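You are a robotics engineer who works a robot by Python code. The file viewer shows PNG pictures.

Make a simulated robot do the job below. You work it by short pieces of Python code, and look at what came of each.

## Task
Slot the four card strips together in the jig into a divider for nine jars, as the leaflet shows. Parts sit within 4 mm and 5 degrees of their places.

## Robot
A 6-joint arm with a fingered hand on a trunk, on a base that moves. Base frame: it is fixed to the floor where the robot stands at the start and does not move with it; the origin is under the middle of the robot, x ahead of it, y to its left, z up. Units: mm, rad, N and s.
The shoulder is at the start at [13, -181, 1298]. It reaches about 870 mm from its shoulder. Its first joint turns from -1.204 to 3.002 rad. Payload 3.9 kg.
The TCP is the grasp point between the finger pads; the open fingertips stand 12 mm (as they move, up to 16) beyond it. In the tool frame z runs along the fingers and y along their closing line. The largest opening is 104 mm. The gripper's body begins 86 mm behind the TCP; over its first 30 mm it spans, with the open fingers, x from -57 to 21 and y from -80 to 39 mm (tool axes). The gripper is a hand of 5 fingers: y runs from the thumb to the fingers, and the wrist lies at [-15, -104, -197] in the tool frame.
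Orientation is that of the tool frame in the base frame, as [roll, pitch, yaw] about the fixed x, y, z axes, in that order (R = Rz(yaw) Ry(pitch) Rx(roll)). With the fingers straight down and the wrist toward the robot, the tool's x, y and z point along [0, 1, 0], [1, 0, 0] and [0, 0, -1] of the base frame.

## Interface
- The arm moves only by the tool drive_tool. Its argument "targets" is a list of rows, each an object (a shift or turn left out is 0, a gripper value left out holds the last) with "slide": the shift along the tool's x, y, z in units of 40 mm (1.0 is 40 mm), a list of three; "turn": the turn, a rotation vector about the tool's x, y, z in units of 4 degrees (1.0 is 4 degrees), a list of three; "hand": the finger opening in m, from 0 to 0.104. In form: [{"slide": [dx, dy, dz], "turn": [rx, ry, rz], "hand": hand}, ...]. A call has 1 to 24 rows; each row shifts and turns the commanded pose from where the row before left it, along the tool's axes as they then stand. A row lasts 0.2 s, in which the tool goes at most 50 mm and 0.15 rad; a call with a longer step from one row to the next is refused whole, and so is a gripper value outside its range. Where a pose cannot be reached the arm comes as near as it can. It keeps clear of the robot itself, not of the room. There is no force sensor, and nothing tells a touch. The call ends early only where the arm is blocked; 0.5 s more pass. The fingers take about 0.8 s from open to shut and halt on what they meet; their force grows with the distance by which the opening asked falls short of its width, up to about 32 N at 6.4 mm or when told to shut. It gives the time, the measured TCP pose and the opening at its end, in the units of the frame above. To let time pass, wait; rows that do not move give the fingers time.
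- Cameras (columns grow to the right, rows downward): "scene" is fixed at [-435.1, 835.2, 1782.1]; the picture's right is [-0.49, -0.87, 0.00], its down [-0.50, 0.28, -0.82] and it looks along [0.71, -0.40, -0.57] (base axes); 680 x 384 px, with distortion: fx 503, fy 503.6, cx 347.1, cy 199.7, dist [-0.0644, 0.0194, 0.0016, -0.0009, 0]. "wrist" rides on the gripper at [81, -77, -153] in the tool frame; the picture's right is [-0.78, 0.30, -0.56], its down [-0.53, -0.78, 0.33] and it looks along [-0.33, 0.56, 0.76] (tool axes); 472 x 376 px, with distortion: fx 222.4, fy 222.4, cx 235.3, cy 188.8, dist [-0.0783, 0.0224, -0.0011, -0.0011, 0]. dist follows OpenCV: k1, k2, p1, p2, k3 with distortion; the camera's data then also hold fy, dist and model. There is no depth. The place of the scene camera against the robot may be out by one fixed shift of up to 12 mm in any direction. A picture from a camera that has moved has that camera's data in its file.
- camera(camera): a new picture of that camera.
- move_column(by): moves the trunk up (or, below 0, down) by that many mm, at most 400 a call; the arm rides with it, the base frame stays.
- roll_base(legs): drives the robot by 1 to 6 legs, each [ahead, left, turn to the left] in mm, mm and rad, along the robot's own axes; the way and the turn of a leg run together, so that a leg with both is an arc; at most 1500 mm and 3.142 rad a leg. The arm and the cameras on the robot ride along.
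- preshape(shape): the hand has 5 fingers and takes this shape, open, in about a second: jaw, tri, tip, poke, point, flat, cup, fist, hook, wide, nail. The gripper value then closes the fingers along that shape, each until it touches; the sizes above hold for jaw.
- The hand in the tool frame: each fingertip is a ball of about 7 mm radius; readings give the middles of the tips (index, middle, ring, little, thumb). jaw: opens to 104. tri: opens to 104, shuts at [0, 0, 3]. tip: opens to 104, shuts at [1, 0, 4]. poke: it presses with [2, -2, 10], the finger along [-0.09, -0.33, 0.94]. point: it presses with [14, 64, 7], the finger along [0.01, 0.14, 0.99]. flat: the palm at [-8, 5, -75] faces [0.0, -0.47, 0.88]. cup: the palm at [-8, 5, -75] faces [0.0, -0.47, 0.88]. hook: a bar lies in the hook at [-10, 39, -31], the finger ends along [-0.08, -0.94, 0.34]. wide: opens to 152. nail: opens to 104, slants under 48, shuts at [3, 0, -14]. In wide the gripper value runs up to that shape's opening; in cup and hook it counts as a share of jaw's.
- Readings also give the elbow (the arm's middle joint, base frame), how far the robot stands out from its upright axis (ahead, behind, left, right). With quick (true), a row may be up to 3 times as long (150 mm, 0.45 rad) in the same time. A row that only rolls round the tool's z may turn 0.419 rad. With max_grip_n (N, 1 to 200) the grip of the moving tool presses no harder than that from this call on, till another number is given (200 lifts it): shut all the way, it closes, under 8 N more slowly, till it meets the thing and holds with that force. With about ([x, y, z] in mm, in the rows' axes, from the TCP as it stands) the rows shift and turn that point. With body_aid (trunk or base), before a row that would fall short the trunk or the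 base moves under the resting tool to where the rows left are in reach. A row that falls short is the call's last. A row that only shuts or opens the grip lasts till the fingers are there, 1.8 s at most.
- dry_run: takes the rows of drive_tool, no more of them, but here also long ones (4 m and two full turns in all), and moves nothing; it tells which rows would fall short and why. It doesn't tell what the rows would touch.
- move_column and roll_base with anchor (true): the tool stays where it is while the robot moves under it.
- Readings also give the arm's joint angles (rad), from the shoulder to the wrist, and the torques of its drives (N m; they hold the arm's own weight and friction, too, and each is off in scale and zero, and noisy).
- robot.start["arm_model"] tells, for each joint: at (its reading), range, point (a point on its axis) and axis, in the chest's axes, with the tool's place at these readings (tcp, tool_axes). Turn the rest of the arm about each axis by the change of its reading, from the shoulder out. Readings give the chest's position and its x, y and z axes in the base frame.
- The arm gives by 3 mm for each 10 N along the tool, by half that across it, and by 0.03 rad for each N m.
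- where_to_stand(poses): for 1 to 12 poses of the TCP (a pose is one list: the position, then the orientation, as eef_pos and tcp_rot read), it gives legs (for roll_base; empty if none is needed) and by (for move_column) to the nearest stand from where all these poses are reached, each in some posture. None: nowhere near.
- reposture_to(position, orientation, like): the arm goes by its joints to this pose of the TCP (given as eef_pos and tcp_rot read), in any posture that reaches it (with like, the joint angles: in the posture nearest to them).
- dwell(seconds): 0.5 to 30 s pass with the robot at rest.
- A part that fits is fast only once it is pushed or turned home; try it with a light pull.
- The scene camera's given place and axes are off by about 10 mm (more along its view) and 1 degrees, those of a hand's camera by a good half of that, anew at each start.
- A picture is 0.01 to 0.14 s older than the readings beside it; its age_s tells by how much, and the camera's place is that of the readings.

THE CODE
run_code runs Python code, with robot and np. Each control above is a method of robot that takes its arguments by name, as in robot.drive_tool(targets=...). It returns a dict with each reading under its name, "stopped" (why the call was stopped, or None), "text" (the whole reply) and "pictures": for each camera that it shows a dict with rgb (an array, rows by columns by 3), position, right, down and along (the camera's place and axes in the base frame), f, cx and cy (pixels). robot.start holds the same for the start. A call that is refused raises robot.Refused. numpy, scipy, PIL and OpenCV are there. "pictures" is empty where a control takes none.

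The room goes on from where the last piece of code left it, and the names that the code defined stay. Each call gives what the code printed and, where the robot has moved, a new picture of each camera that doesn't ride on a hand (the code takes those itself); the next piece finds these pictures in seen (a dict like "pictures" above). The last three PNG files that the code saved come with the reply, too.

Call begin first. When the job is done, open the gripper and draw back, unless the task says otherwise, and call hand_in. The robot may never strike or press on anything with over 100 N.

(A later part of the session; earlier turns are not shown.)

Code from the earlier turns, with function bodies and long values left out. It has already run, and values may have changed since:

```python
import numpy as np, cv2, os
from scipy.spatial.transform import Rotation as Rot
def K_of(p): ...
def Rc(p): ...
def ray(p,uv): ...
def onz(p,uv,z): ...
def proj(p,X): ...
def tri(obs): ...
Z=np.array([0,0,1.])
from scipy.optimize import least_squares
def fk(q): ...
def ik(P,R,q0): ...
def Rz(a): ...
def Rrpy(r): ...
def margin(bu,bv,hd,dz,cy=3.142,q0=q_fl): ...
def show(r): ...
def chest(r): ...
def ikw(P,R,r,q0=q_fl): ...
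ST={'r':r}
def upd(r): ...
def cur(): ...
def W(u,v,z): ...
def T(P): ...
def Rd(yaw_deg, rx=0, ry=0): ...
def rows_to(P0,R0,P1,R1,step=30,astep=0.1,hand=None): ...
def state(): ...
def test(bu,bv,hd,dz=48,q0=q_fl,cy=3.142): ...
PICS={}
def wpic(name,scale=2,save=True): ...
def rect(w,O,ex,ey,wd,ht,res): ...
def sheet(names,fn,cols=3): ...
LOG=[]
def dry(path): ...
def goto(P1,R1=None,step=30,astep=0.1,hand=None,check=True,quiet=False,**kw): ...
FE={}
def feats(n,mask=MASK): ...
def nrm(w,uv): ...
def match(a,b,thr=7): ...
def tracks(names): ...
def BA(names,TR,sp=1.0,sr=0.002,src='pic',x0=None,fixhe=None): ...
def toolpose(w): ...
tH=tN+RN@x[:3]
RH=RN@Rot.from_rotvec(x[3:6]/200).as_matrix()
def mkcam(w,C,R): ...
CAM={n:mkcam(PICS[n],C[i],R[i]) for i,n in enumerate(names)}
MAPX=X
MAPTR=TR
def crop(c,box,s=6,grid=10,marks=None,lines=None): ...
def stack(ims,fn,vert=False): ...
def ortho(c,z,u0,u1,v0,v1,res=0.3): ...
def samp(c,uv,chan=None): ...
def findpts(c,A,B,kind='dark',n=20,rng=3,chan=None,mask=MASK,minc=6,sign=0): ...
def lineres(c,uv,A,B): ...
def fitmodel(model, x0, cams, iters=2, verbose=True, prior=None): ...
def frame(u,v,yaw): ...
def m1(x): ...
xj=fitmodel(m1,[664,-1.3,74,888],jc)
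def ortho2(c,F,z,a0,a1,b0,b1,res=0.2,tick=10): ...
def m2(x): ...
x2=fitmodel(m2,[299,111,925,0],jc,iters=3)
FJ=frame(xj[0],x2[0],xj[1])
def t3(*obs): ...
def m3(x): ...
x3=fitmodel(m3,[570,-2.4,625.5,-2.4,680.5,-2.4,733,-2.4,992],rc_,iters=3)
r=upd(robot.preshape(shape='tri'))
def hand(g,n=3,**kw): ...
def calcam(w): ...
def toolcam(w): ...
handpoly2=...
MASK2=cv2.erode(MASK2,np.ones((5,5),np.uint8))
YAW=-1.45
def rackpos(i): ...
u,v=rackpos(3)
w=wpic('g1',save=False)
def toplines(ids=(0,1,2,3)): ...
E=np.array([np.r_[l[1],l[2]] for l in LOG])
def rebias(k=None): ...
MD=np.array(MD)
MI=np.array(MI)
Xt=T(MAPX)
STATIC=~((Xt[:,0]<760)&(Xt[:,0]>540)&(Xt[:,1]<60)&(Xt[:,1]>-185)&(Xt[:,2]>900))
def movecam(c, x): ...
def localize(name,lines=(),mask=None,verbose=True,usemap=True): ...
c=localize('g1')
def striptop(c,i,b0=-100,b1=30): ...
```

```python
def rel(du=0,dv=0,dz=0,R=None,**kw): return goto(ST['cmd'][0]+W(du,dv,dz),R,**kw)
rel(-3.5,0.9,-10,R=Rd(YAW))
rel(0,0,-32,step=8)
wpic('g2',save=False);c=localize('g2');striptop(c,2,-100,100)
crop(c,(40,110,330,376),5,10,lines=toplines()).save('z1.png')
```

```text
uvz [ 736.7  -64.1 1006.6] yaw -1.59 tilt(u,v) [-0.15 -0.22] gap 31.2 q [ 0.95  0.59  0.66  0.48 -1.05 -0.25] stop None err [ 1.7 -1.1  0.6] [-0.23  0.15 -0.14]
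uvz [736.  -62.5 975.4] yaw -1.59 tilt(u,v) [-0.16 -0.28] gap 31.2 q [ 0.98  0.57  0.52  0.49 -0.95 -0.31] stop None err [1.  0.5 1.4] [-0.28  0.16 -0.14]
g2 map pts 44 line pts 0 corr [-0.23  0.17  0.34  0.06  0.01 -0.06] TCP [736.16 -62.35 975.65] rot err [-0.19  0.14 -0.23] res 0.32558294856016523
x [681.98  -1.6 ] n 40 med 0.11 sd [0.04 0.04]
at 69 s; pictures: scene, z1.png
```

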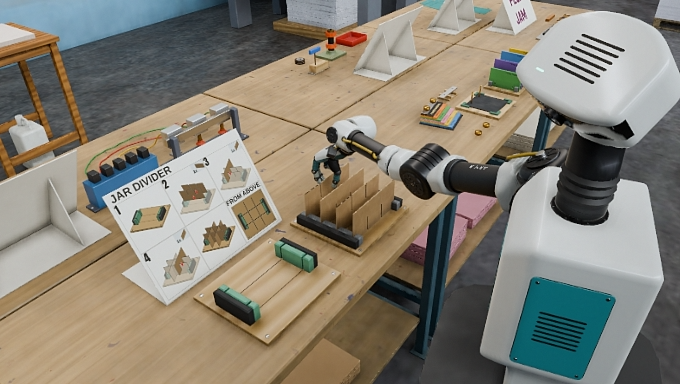

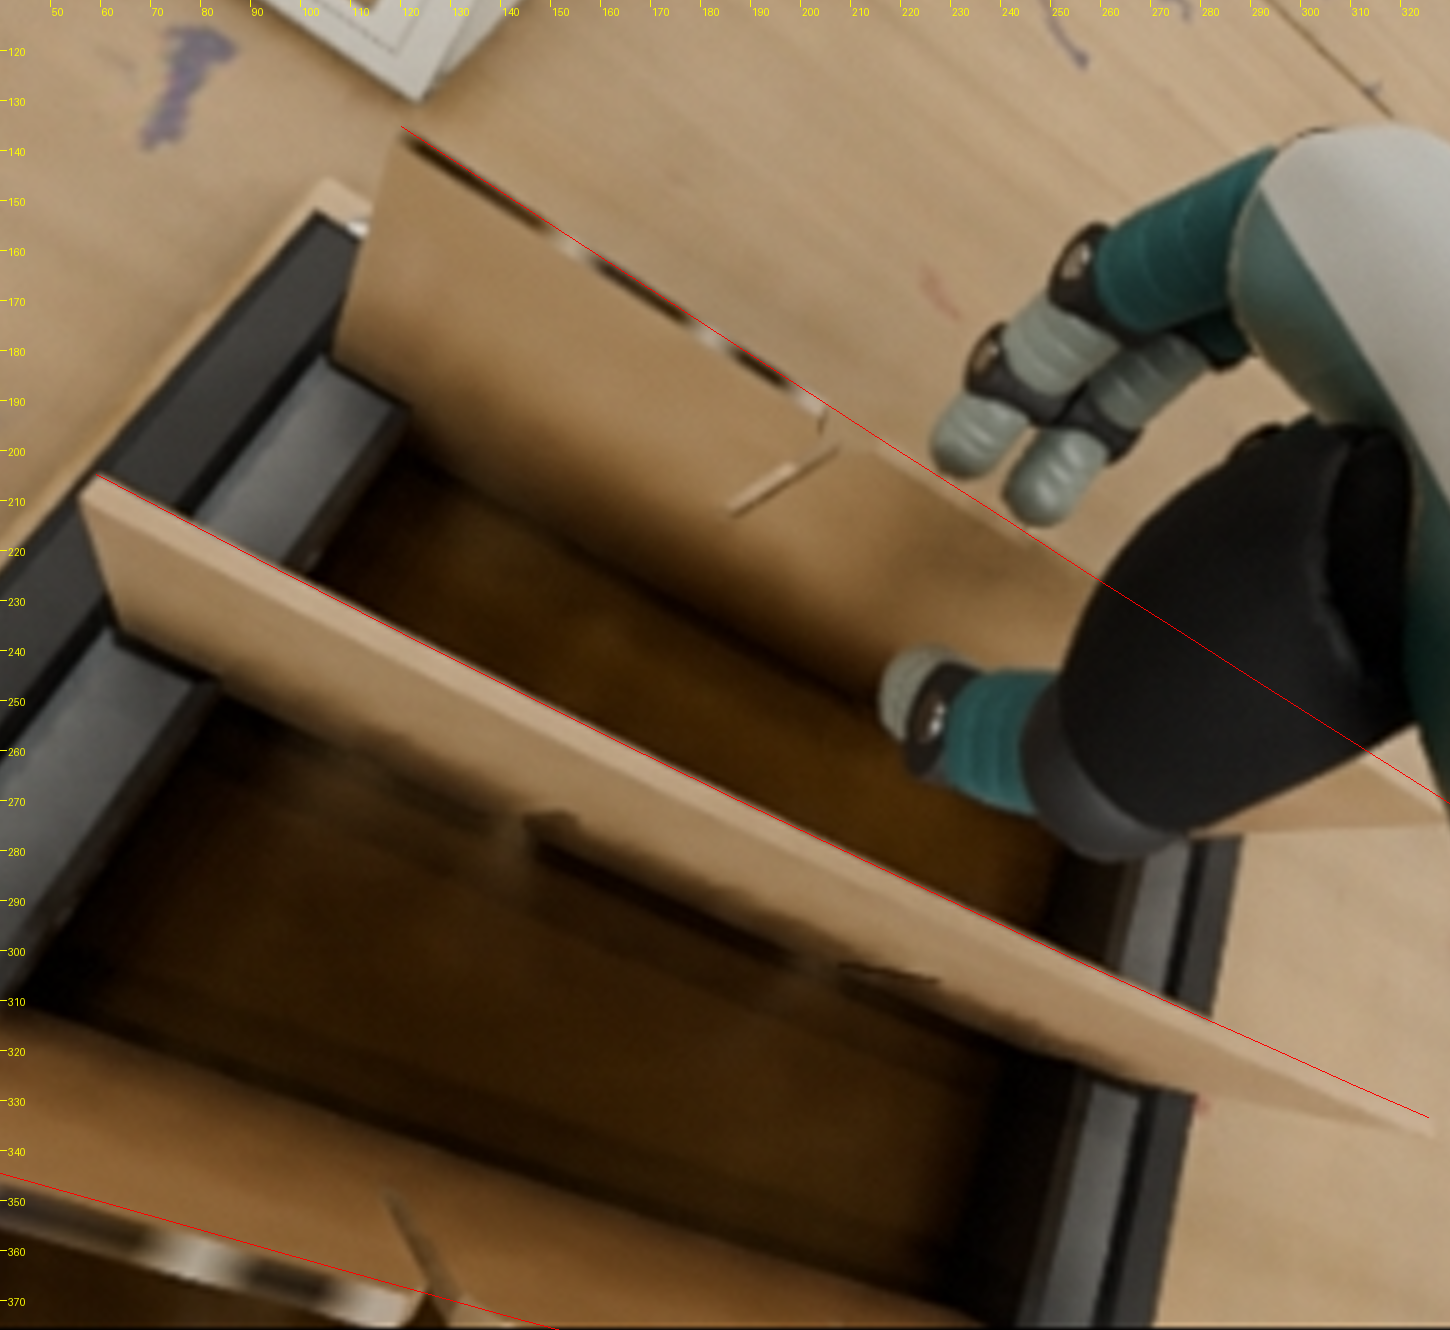

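```python
hand(12,2);r=hand(0,4,max_grip_n=20);print(state())
wpic('g3',save=False);c=localize('g3')
crop(c,(40,110,330,376),5,10,lines=toplines()).save('z1.png')
```

```text
gap 10.3 [[7.6, 13.2, 4.2], [-9.0, 13.2, 4.1], [-24.8, -7.3, -55.2], [-36.0, -8.2, -62.0], [0.0, -13.8, 2.7]] None
gap 0.0 [[10.2, 7.2, 3.5], [-8.8, 6.7, 4.9], [-24.4, -7.1, -60.7], [-36.9, -6.8, -67.6], [-0.3, -4.7, 2.9]] None
uvz [736.  -62.6 975.2] yaw -1.59 tilt(u,v) [-0.16 -0.28] gap 0.0 q [ 0.98  0.57  0.52  0.49 -0.95 -0.31] stop None
g3 map pts 45 line pts 0 corr [-0.2   0.04  0.39  0.07  0.01 -0.05] TCP [736.25 -62.62 975.53] rot err [-0.17  0.15 -0.24] res 0.2686494232179246
at 72 s; pictures: scene, z1.png
```

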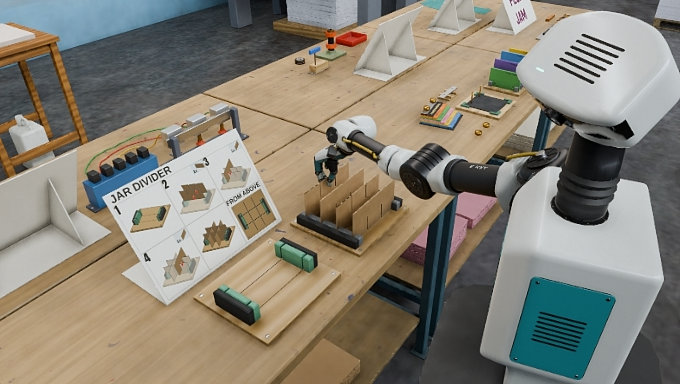

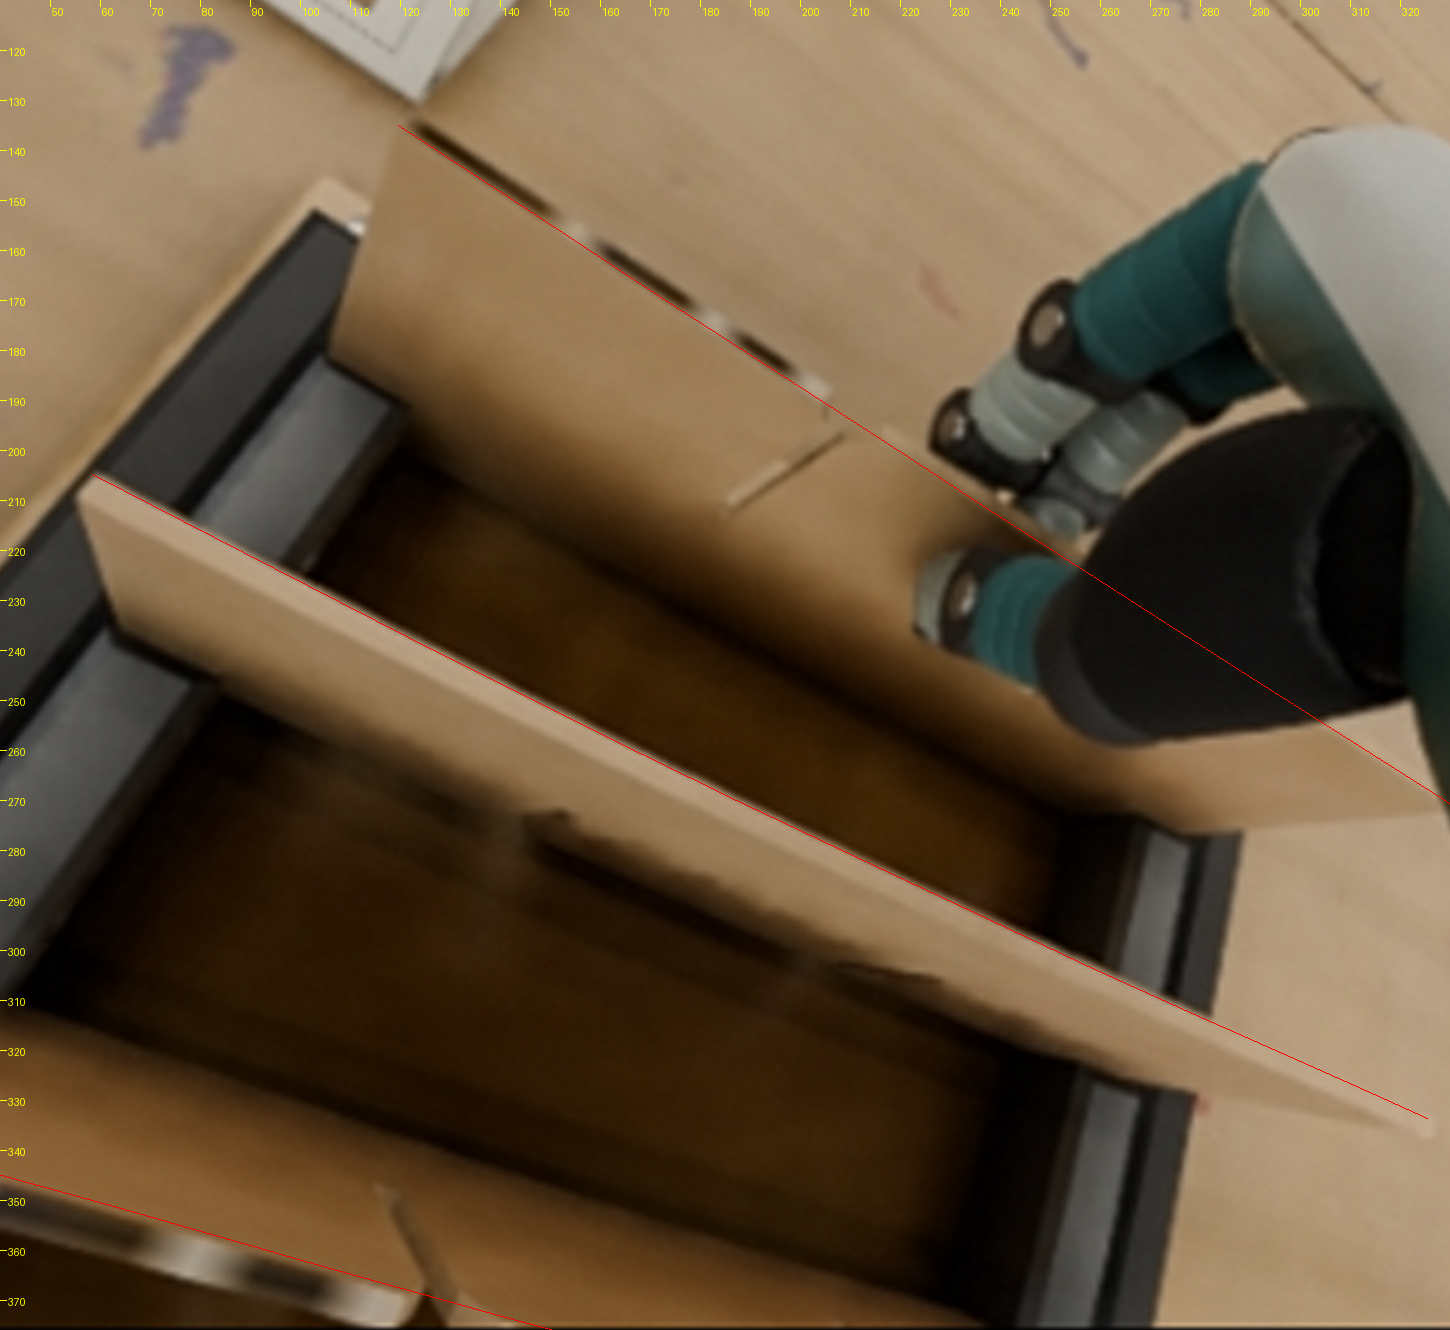

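```python
rel(0,0,20,step=5);wpic('g4',save=False)
rel(0,0,30,step=8);wpic('g5',save=False)
rel(0,0,70,step=15);wpic('g6',save=False);print(ST['r']['fingertips'])
stack([crop(PICS[n],(60,100,350,330),3) for n in('g4',)]+[crop(PICS[n],(60,100,350,330),2) for n in('g5',)],'z1.png')
crop(PICS['g6'],(70,100,350,330),5).save('z2.png')
```

```text
uvz [733.9 -63.3 995.8] yaw -1.54 tilt(u,v) [-0.1  -0.23] gap 0.0 q [ 0.93  0.59  0.65  0.49 -1.03 -0.26] stop None err [-1.  -0.3  1.8] [-0.23  0.1  -0.09]
uvz [ 736.5  -63.1 1024.4] yaw -1.59 tilt(u,v) [-0.16 -0.28] gap 0.0 q [ 0.94  0.6   0.73  0.48 -1.11 -0.23] stop None err [ 1.5 -0.1  0.4] [-0.28  0.16 -0.14]
uvz [ 734.3  -61.7 1095.9] yaw -1.59 tilt(u,v) [-0.15 -0.22] gap 0.0 q [ 0.99  0.63  0.85  0.46 -1.28 -0.18] stop None err [-0.7  1.3  1.9] [-0.23  0.15 -0.14]
[[6.8, 6.9, 4.3], [-10.3, 7.4, 3.8], [-25.4, -3.2, -64.7], [-37.0, -5.7, -71.1], [-0.3, -6.0, 3.3]]
at 77 s; pictures: scene, z1.png, z2.png
```

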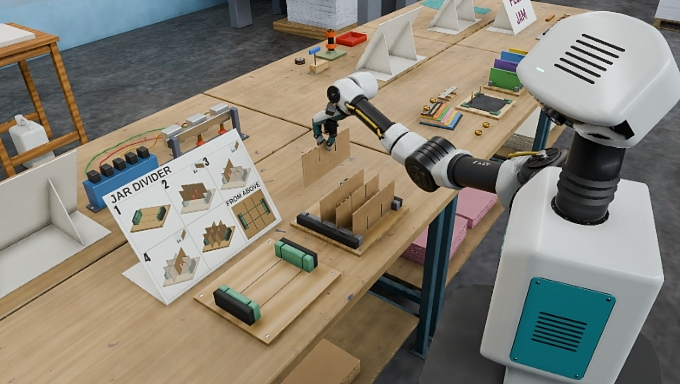

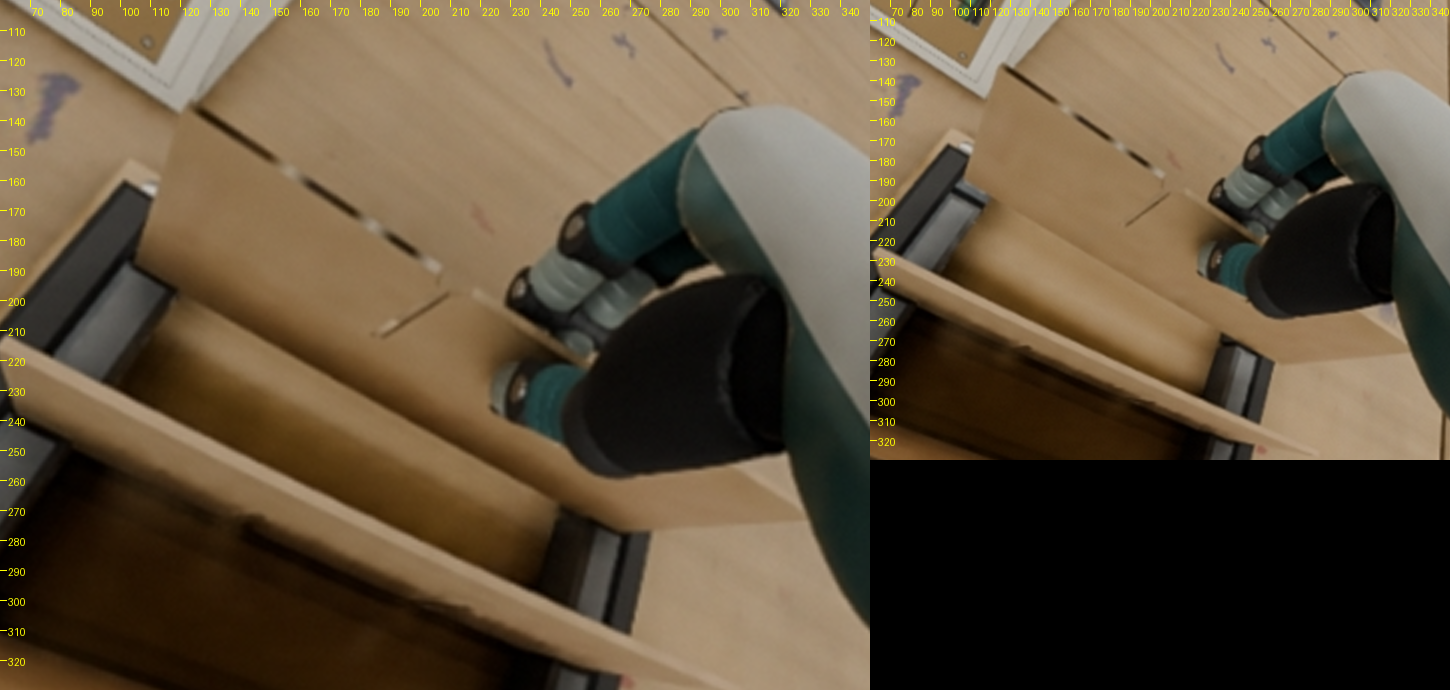

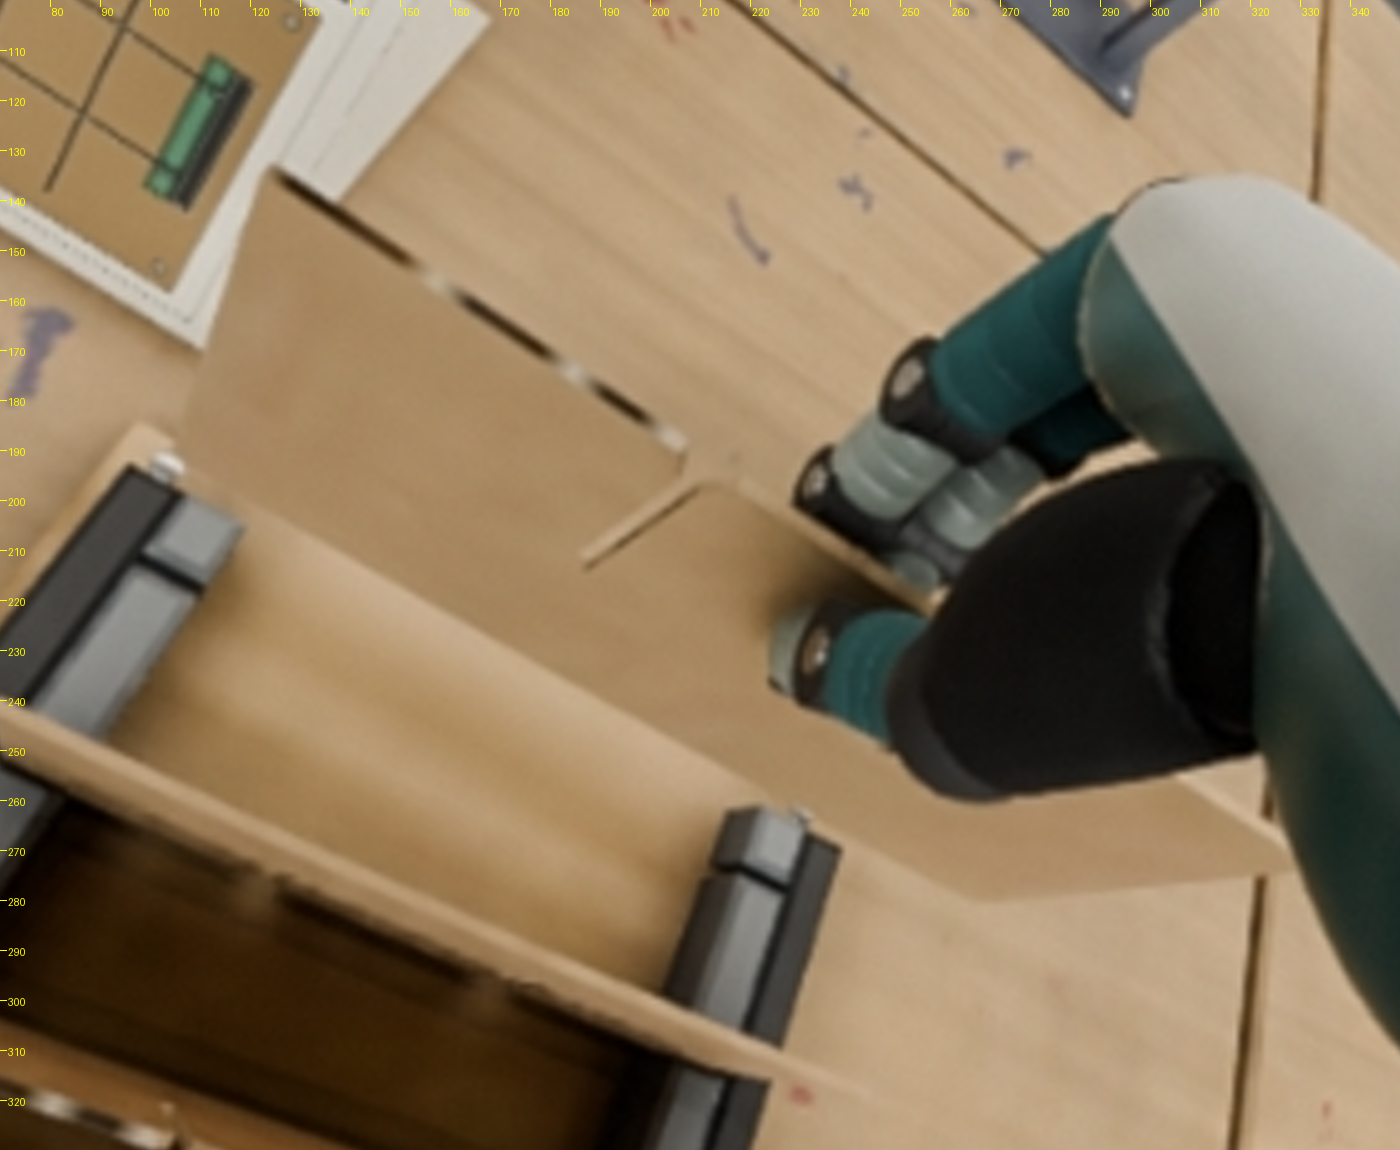

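```python
PJ=xj[2]/2
far=T(FJ(PJ,0,0));print(far)
goto(W(720,60,1095),Rd(YAW));wpic('g7',save=False)
goto(W(705,190,1095));wpic('g8',save=False)
goto(W(far[0],far[1],1095));wpic('g9',save=False)
goto(W(far[0],far[1],1045),step=15);wpic('g10',save=False)
stack([stack([crop(PICS[n],(70,100,350,310),2,0) for n in ns],None) for ns in(('g7','g8'),('g9','g10'))],'z1.png',True)
crop(PICS['g10'],(70,100,350,330),5).save('z2.png')
```

```text
[698.7 297.5   0. ]
uvz [ 721.4   59.  1094.3] yaw -1.59 tilt(u,v) [-0.15 -0.22] gap 0.0 q [ 0.8   0.47  1.27  0.31 -1.46  0.07] stop None err [ 1.4 -1.  -0.7] [-0.23  0.15 -0.14]
uvz [ 707.4  190.4 1095.6] yaw -1.59 tilt(u,v) [-0.15 -0.22] gap 0.0 q [ 0.78  0.17  1.42  0.02 -1.56  0.17] stop None err [2.4 0.4 0.6] [-0.23  0.15 -0.14]
uvz [ 698.9  298.7 1095. ] yaw -1.59 tilt(u,v) [-0.16 -0.28] gap 0.0 q [ 0.81 -0.09  1.37 -0.23 -1.54  0.21] stop None err [0.2 1.2 0. ] [-0.28  0.16 -0.14]
uvz [ 699.6  297.8 1045.5] yaw -1.59 tilt(u,v) [-0.16 -0.28] gap 0.0 q [ 0.73 -0.08  1.32 -0.23 -1.43  0.23] stop None err [0.9 0.3 0.5] [-0.28  0.16 -0.14]
at 83 s; pictures: scene, z1.png, z2.png
```

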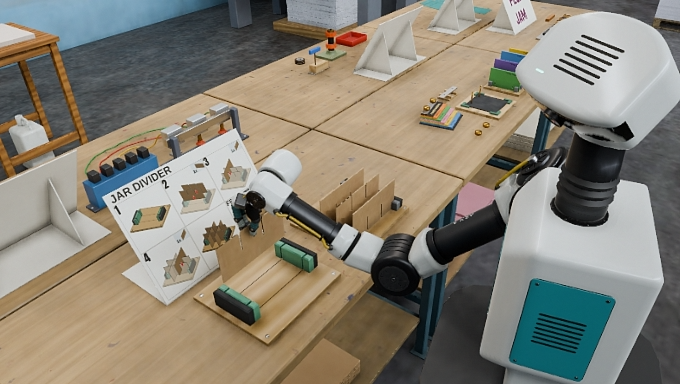

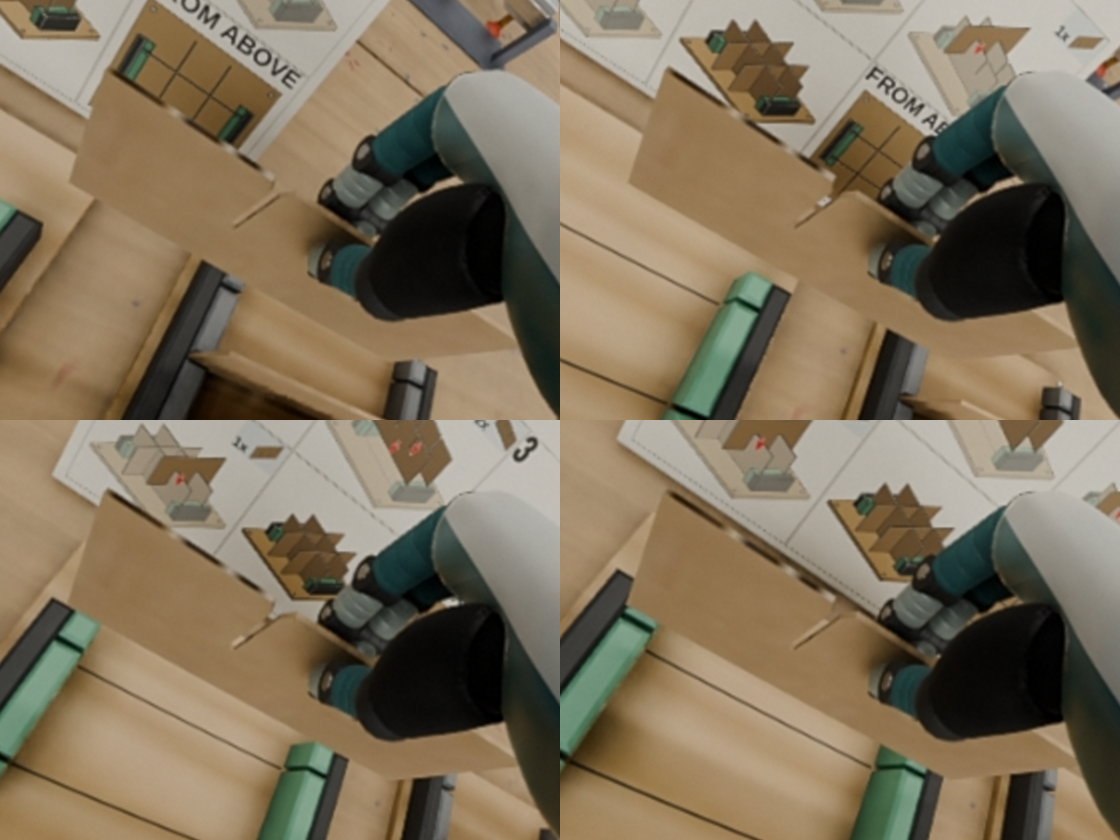

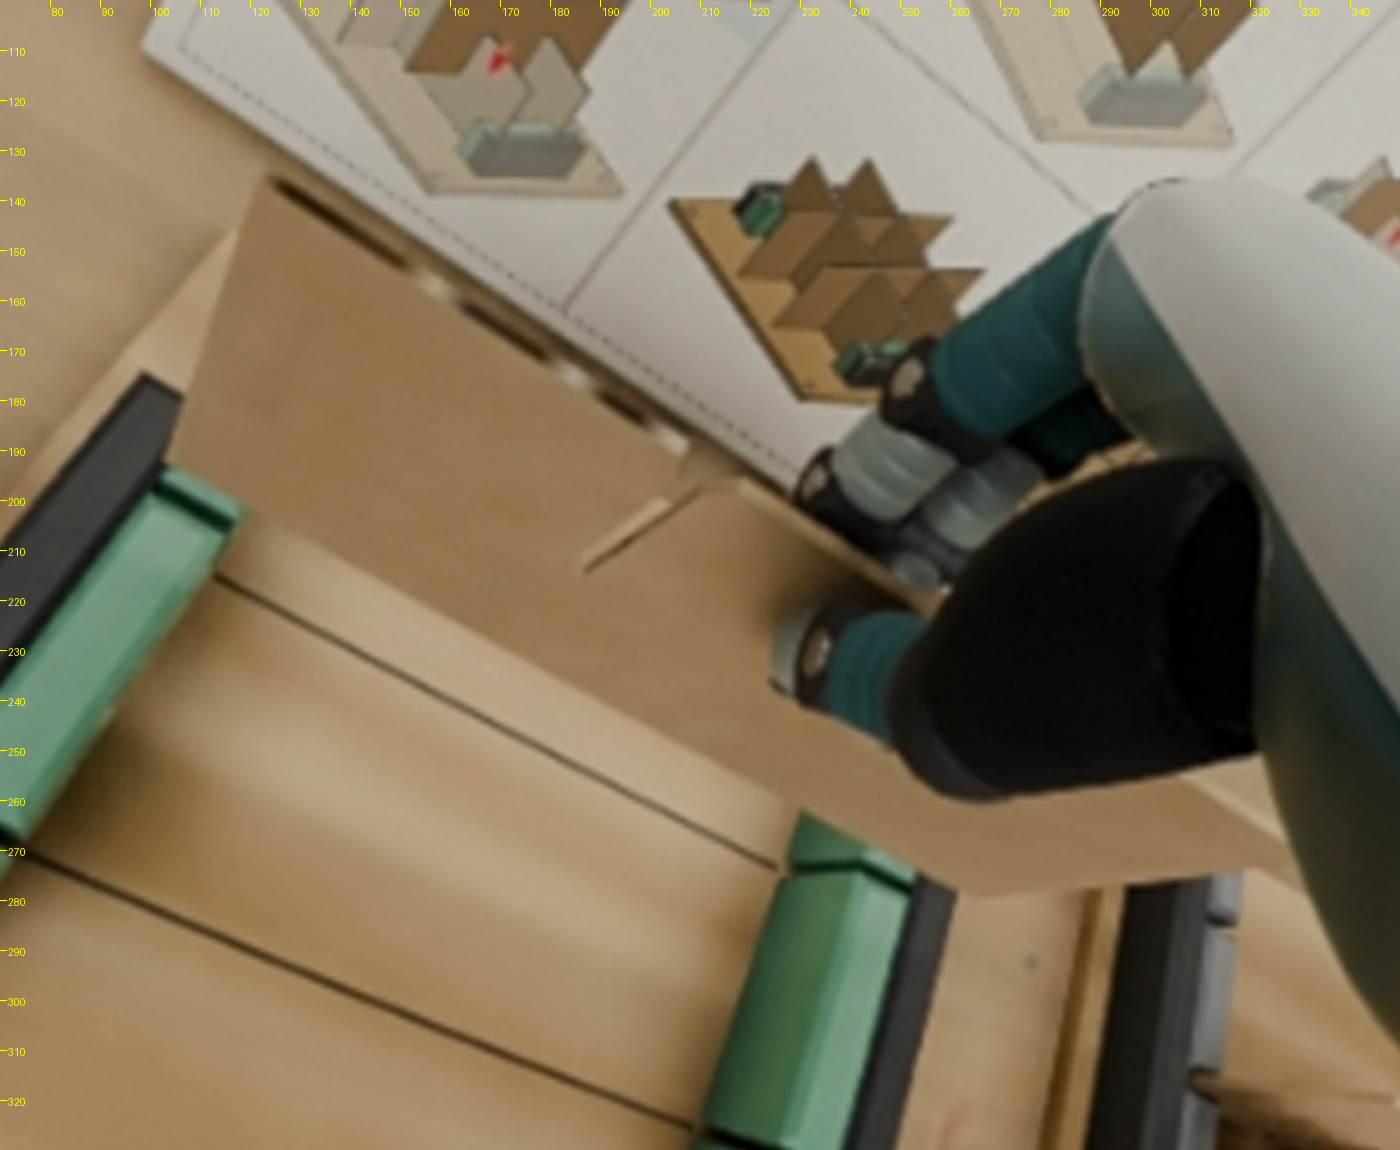

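```python
handpoly3=np.array([(222,222),(228,195),(246,168),(262,160),(290,135),(325,130),(350,150),(420,185),(472,210),(472,376),(372,376),(368,335),(335,305),(320,254),(265,262),(248,253),(222,240)],np.int32)
MASK3=np.full((376,472),255,np.uint8);cv2.fillPoly(MASK3,[handpoly3],0);MASK3=cv2.erode(MASK3,np.ones((7,7),np.uint8))
TH=3.0
def sframe(x):
    R=Rot.from_rotvec(np.radians(x[3:6])).as_matrix();o=np.array(x[:3],float)
    return lambda a,b,c_: o+R@np.array([a,b,c_],float)
def smodel(x,up=True):
    S=sframe(x);L,H=x[6]/2,x[7];h=TH/2;o=dict(kind='edge',mask=MASK3,rng=2.5,minc=3,chan=(0.2,0.4,0.4))
    M=[(S(-L+3,-h,H),S(L-3,-h,H),dict(o,n=60)),(S(L,-h,4),S(L,-h,H-4),dict(o,n=25)),(S(-L,-h,4),S(-L,-h,H-4),dict(o,n=25))]
    if up:
        M+=[(S(L-3,0,0),S(L-19,0,0),dict(o,kind='dark',n=8)),(S(L-32,0,0),S(L-43,0,0),dict(o,kind='dark',n=5)),(S(L-54,0,0),S(L-58,0,0),dict(o,kind='dark',n=3)),
            (S(-L+4,-h,0),S(-70,-h,0),dict(o,n=10,rng=1.5))]
    else:
        M+=[(S(L-3,h,0),S(20,h,0),dict(o,n=25,rng=1.5)),(S(L-3,-h,0),S(20,-h,0),dict(o,n=25,rng=1.5)),(S(-L+4,-h,0),S(-70,-h,0),dict(o,n=10,rng=1.5))]
    return M
def sout(x,col='red'):
    S=sframe(x);L,H=x[6]/2,x[7];h=TH/2
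    return [(S(-L,-h,H),S(L,-h,H),col),(S(L,-h,0),S(L,-h,H),col),(S(-L,-h,0),S(-L,-h,H),col),(S(-L,h,0),S(L,h,0),col)]+[(S(s*PJ,-h,0),S(s*PJ,-h,H),'blue') for s in(-1,1)]
# first guess from corner pixels
tc=toolcam(PICS['g10'])
def cornerfit(px,x0):
    def f(x):
        S=sframe(x);L,H=x[6]/2,x[7];X=[S(L,-1.5,0),S(L,-1.5,H),S(-L,-1.5,H)]
        return np.r_[(proj(tc,X)-np.array(px)).ravel(),(x-x0)/np.array([3,1,1.5,3,3,3,1,1])*0.5]
    return least_squares(f,x0).x
xs0=np.array([-0.5,1.2,-14.7,0,0,0,217,99.])
xs=cornerfit([(122.5,135.5),(103,192),(265,280)],xs0);print(xs)
pr=lambda x:(x-xs0)/np.array([5,0.5,0.7,5,5,5,1.0,1.0])*1.0
xs=fitmodel(smodel,xs,[toolcam(PICS[n]) for n in('g6','g7','g8','g9','g10')],iters=3,prior=pr)
crop(toolcam(PICS['g9']),(70,100,350,330),5,lines=sout(xs)).save('z2.png')
```

```text
[ -2.56   2.47 -16.17   2.99   0.41  -0.25 216.69  99.32]
x [ -2.12   2.14 -16.39   2.47   0.1    0.12 216.93 100.56] n 594 med 0.26 sd [0.16 0.23 0.37 0.18 0.08 0.04 0.31 0.64]
at 83 s; pictures: z2.png
```

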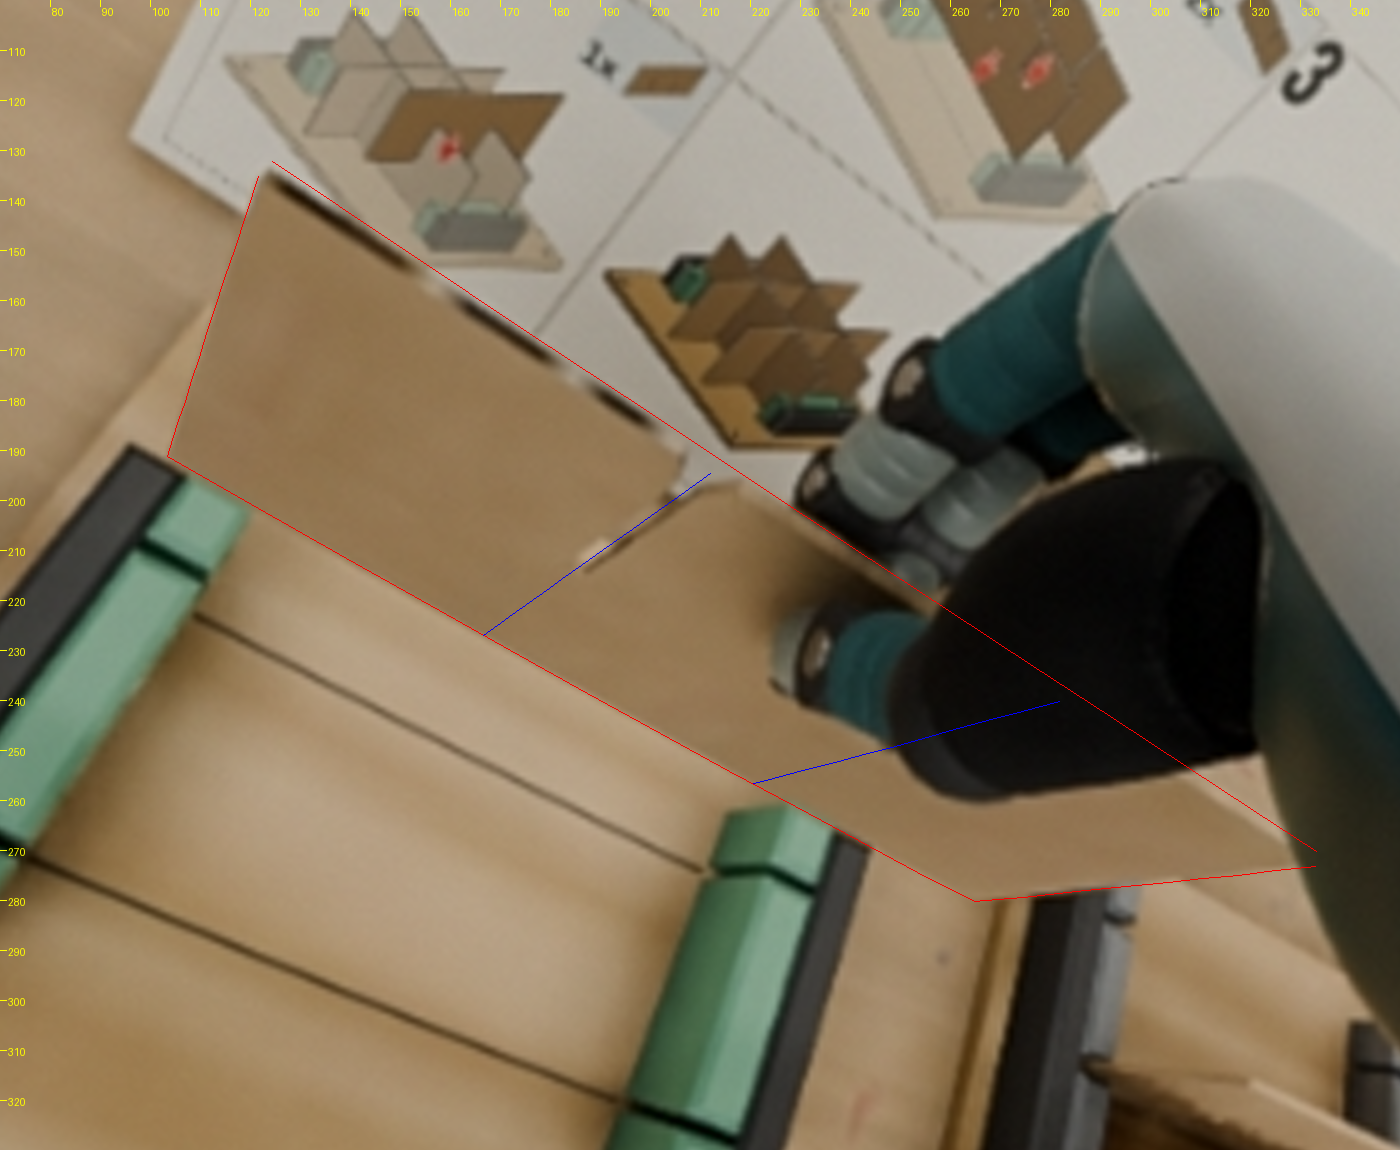

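```python
ZB=xj[3];ZC=x2[2]
def jiglines(slots=(-1,1),guides=(-1,1)):
    L=[(FJ(s*PJ,-80,ZB),FJ(s*PJ,80,ZB),dict(kind='dark',n=25,rng=2)) for s in guides]
    for s in(-1,1):
        for t in slots: L.append((FJ(t*PJ+x2[3],s*96,ZC),FJ(t*PJ+x2[3],s*106,ZC),dict(kind='dark',n=6,rng=2)))
        L.append((FJ(-30,s*x2[1],ZC),FJ(30,s*x2[1],ZC),dict(kind='edge',chan=(-1,1,0),rng=2,minc=2,n=15)))
    return L
OJ=FJ(0,0,0);EA=FJ(1,0,0)-OJ;EB=FJ(0,1,0)-OJ;RJ=np.c_[EA,EB,Z]
def J(P): return (np.array(P)-OJ)@RJ
def stripmask(x,base=MASK3):
    S=sframe(x);L,H=x[6]/2+2,x[7]+2;m=base.copy()
    q=proj(tc,[S(-L,3,-2),S(L,3,-2),S(L,-3,H),S(-L,-3,H)]);cv2.fillPoly(m,[q.round().astype(np.int32)],0);return cv2.erode(m,np.ones((3,3),np.uint8))
def report(c,x):
    S=sframe(x);L,H=x[6]/2,x[7];f=lambda p_:J(c['TP']+c['TR']@p_)
    o={k:f(p_) for k,p_ in dict(BL=S(L,0,H),BR=S(-L,0,H),TL=S(L,0,0),TR=S(-L,0,0)).items()}
    print({k:v.round(1).tolist() for k,v in o.items()},'bottom mid',((o['BL']+o['BR'])/2).round(2));return o
def toolfor(x,a,b,zb,yaw):
    # tool pose that puts the strip's bottom middle at jig (a,b,zb), upright
    Rs=Rd(xj[1]+yaw);R=Rs@Rot.from_rotvec(np.radians(x[3:6])).as_matrix().T
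    return FJ(a,b,zb)-R@sframe(x)(0,0,x[7]),R
for n in('g9','g10'):
    c=localize(n,jiglines(),stripmask(xs));report(c,xs)
P,R=toolfor(xs,PJ,0,ZC+9,0);goto(P,R,step=10)
wpic('g11',save=False);c=localize('g11',jiglines(slots=(-1,)),stripmask(xs));report(c,xs)
crop(c,(70,100,350,330),5).save('z2.png')
```

```text
g9 map pts 156 line pts 104 corr [-0.12 -0.03 -0.27  0.04 -0.15  0.04] TCP [ 698.77  298.16 1094.86] rot err [-0.22  0.01 -0.17] res 0.1733935352969843
{'BL': [35.0, 106.9, 1010.6], 'BR': [33.8, -110.1, 1011.0], 'TL': [39.3, 107.1, 1111.0], 'TR': [38.1, -109.9, 1111.5]} bottom mid [  34.36   -1.59 1010.79]
g10 map pts 162 line pts 104 corr [-0.02  0.17 -0.14  0.03 -0.08 -0.03] TCP [ 699.63  298.35 1045.52] rot err [-0.18  0.09 -0.16] res 0.1845849380465741
{'BL': [35.7, 107.1, 961.3], 'BR': [34.5, -109.8, 961.6], 'TL': [40.2, 107.3, 1061.7], 'TR': [39.0, -109.7, 1062.1]} bottom mid [ 35.09  -1.33 961.45]
uvz [ 697.8  300.6 1028.7] yaw -1.13 tilt(u,v) [ 2.49 -0.22] gap 0.0 q [ 0.68 -0.09  1.35 -0.25 -1.35  0.23] stop None err [0.5 1.  0.9] [-0.07 -0.03  0.17]
g11 map pts 154 line pts 92 corr [-0.23 -0.68  0.52 -0.05  0.05 -0.03] TCP [ 697.77  300.21 1029.24] rot err [-0.08  0.05  0.16] res 0.17888753213450195
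{'BL': [36.6, 109.0, 945.0], 'BR': [37.2, -108.0, 945.3], 'TL': [36.7, 109.1, 1045.6], 'TR': [37.3, -107.8, 1045.9]} bottom mid [ 36.88   0.49 945.15]
at 84 s; pictures: scene, z2.png
```

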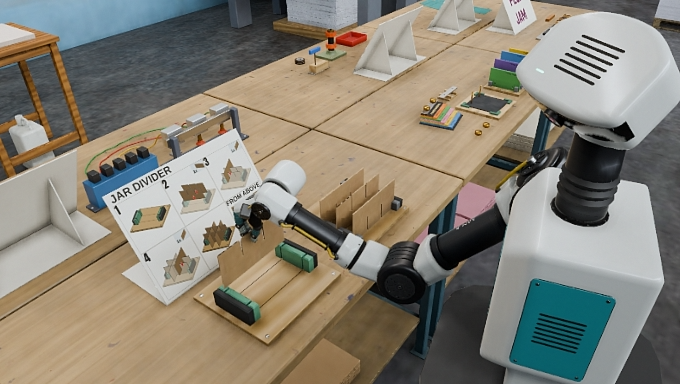

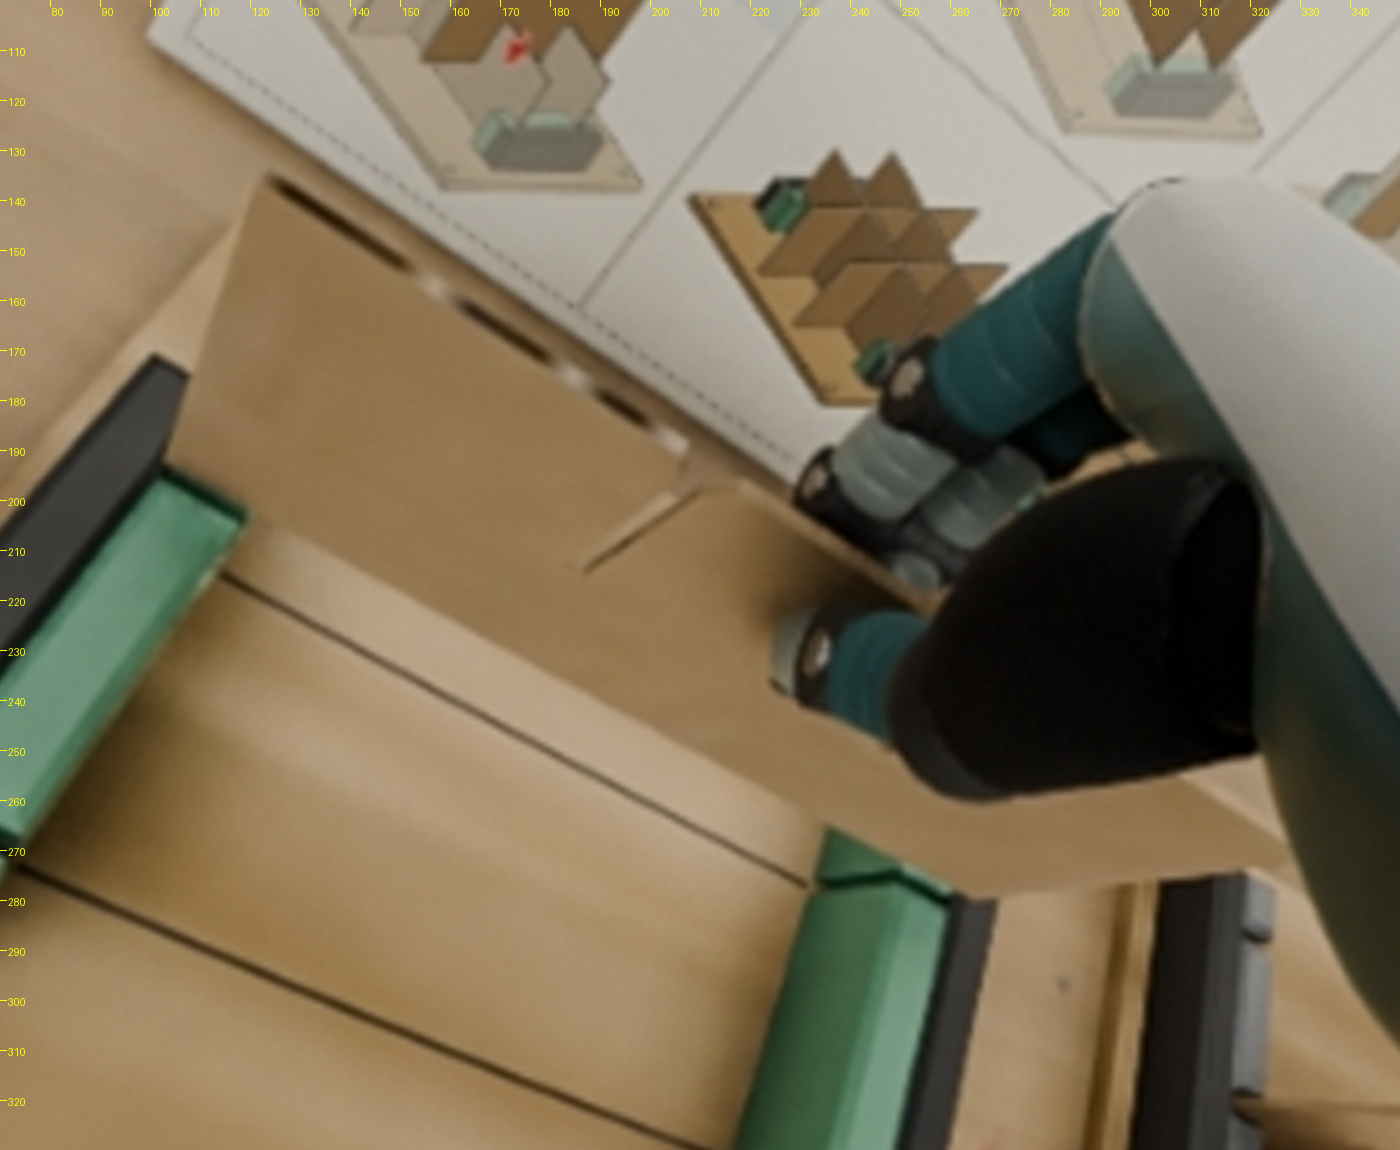

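```python
def relj(da=0,db=0,dz=0,R=None,**kw): return goto(ST['cmd'][0]+da*EA+db*EB+dz*Z,R,**kw)
def refit(names,x,up=True):
    p0=np.array(x);return fitmodel(lambda y:smodel(y,up),x,[toolcam(PICS[n]) for n in names],iters=2,prior=lambda y:(y-p0)/np.array([3,0.3,2,3,3,3,0.05,0.05]))
relj(-0.4,-0.4,-17,step=3)
wpic('g12',save=False);c=localize('g12',jiglines(slots=(-1,)),stripmask(xs));xn=refit(['g12'],xs);report(c,xn)
crop(c,(70,100,350,330),5).save('z2.png')
```

```text
uvz [ 697.7  298.2 1011.8] yaw -1.07 tilt(u,v) [ 2.38 -0.22] gap 0.0 q [ 0.65 -0.09  1.32 -0.25 -1.31  0.24] stop None err [ 0.8 -1.   1. ] [-0.07  0.09  0.23]
g12 map pts 168 line pts 91 corr [ 0.27  0.6  -0.12  0.01  0.   -0.03] TCP [ 698.06  298.66 1011.89] rot err [-0.05  0.1   0.17] res 0.1640976258410623
x [ -2.36   2.01 -16.44   2.38   0.33  -0.09 216.94 100.56] n 130 med 0.1 sd [0.14 0.15 0.26 0.06 0.1  0.06 0.02 0.02]
{'BL': [36.5, 107.6, 928.2], 'BR': [37.9, -109.3, 927.5], 'TL': [36.5, 107.3, 1028.7], 'TR': [37.9, -109.6, 1028.1]} bottom mid [ 37.18  -0.86 927.85]
at 86 s; pictures: scene, z2.png
```

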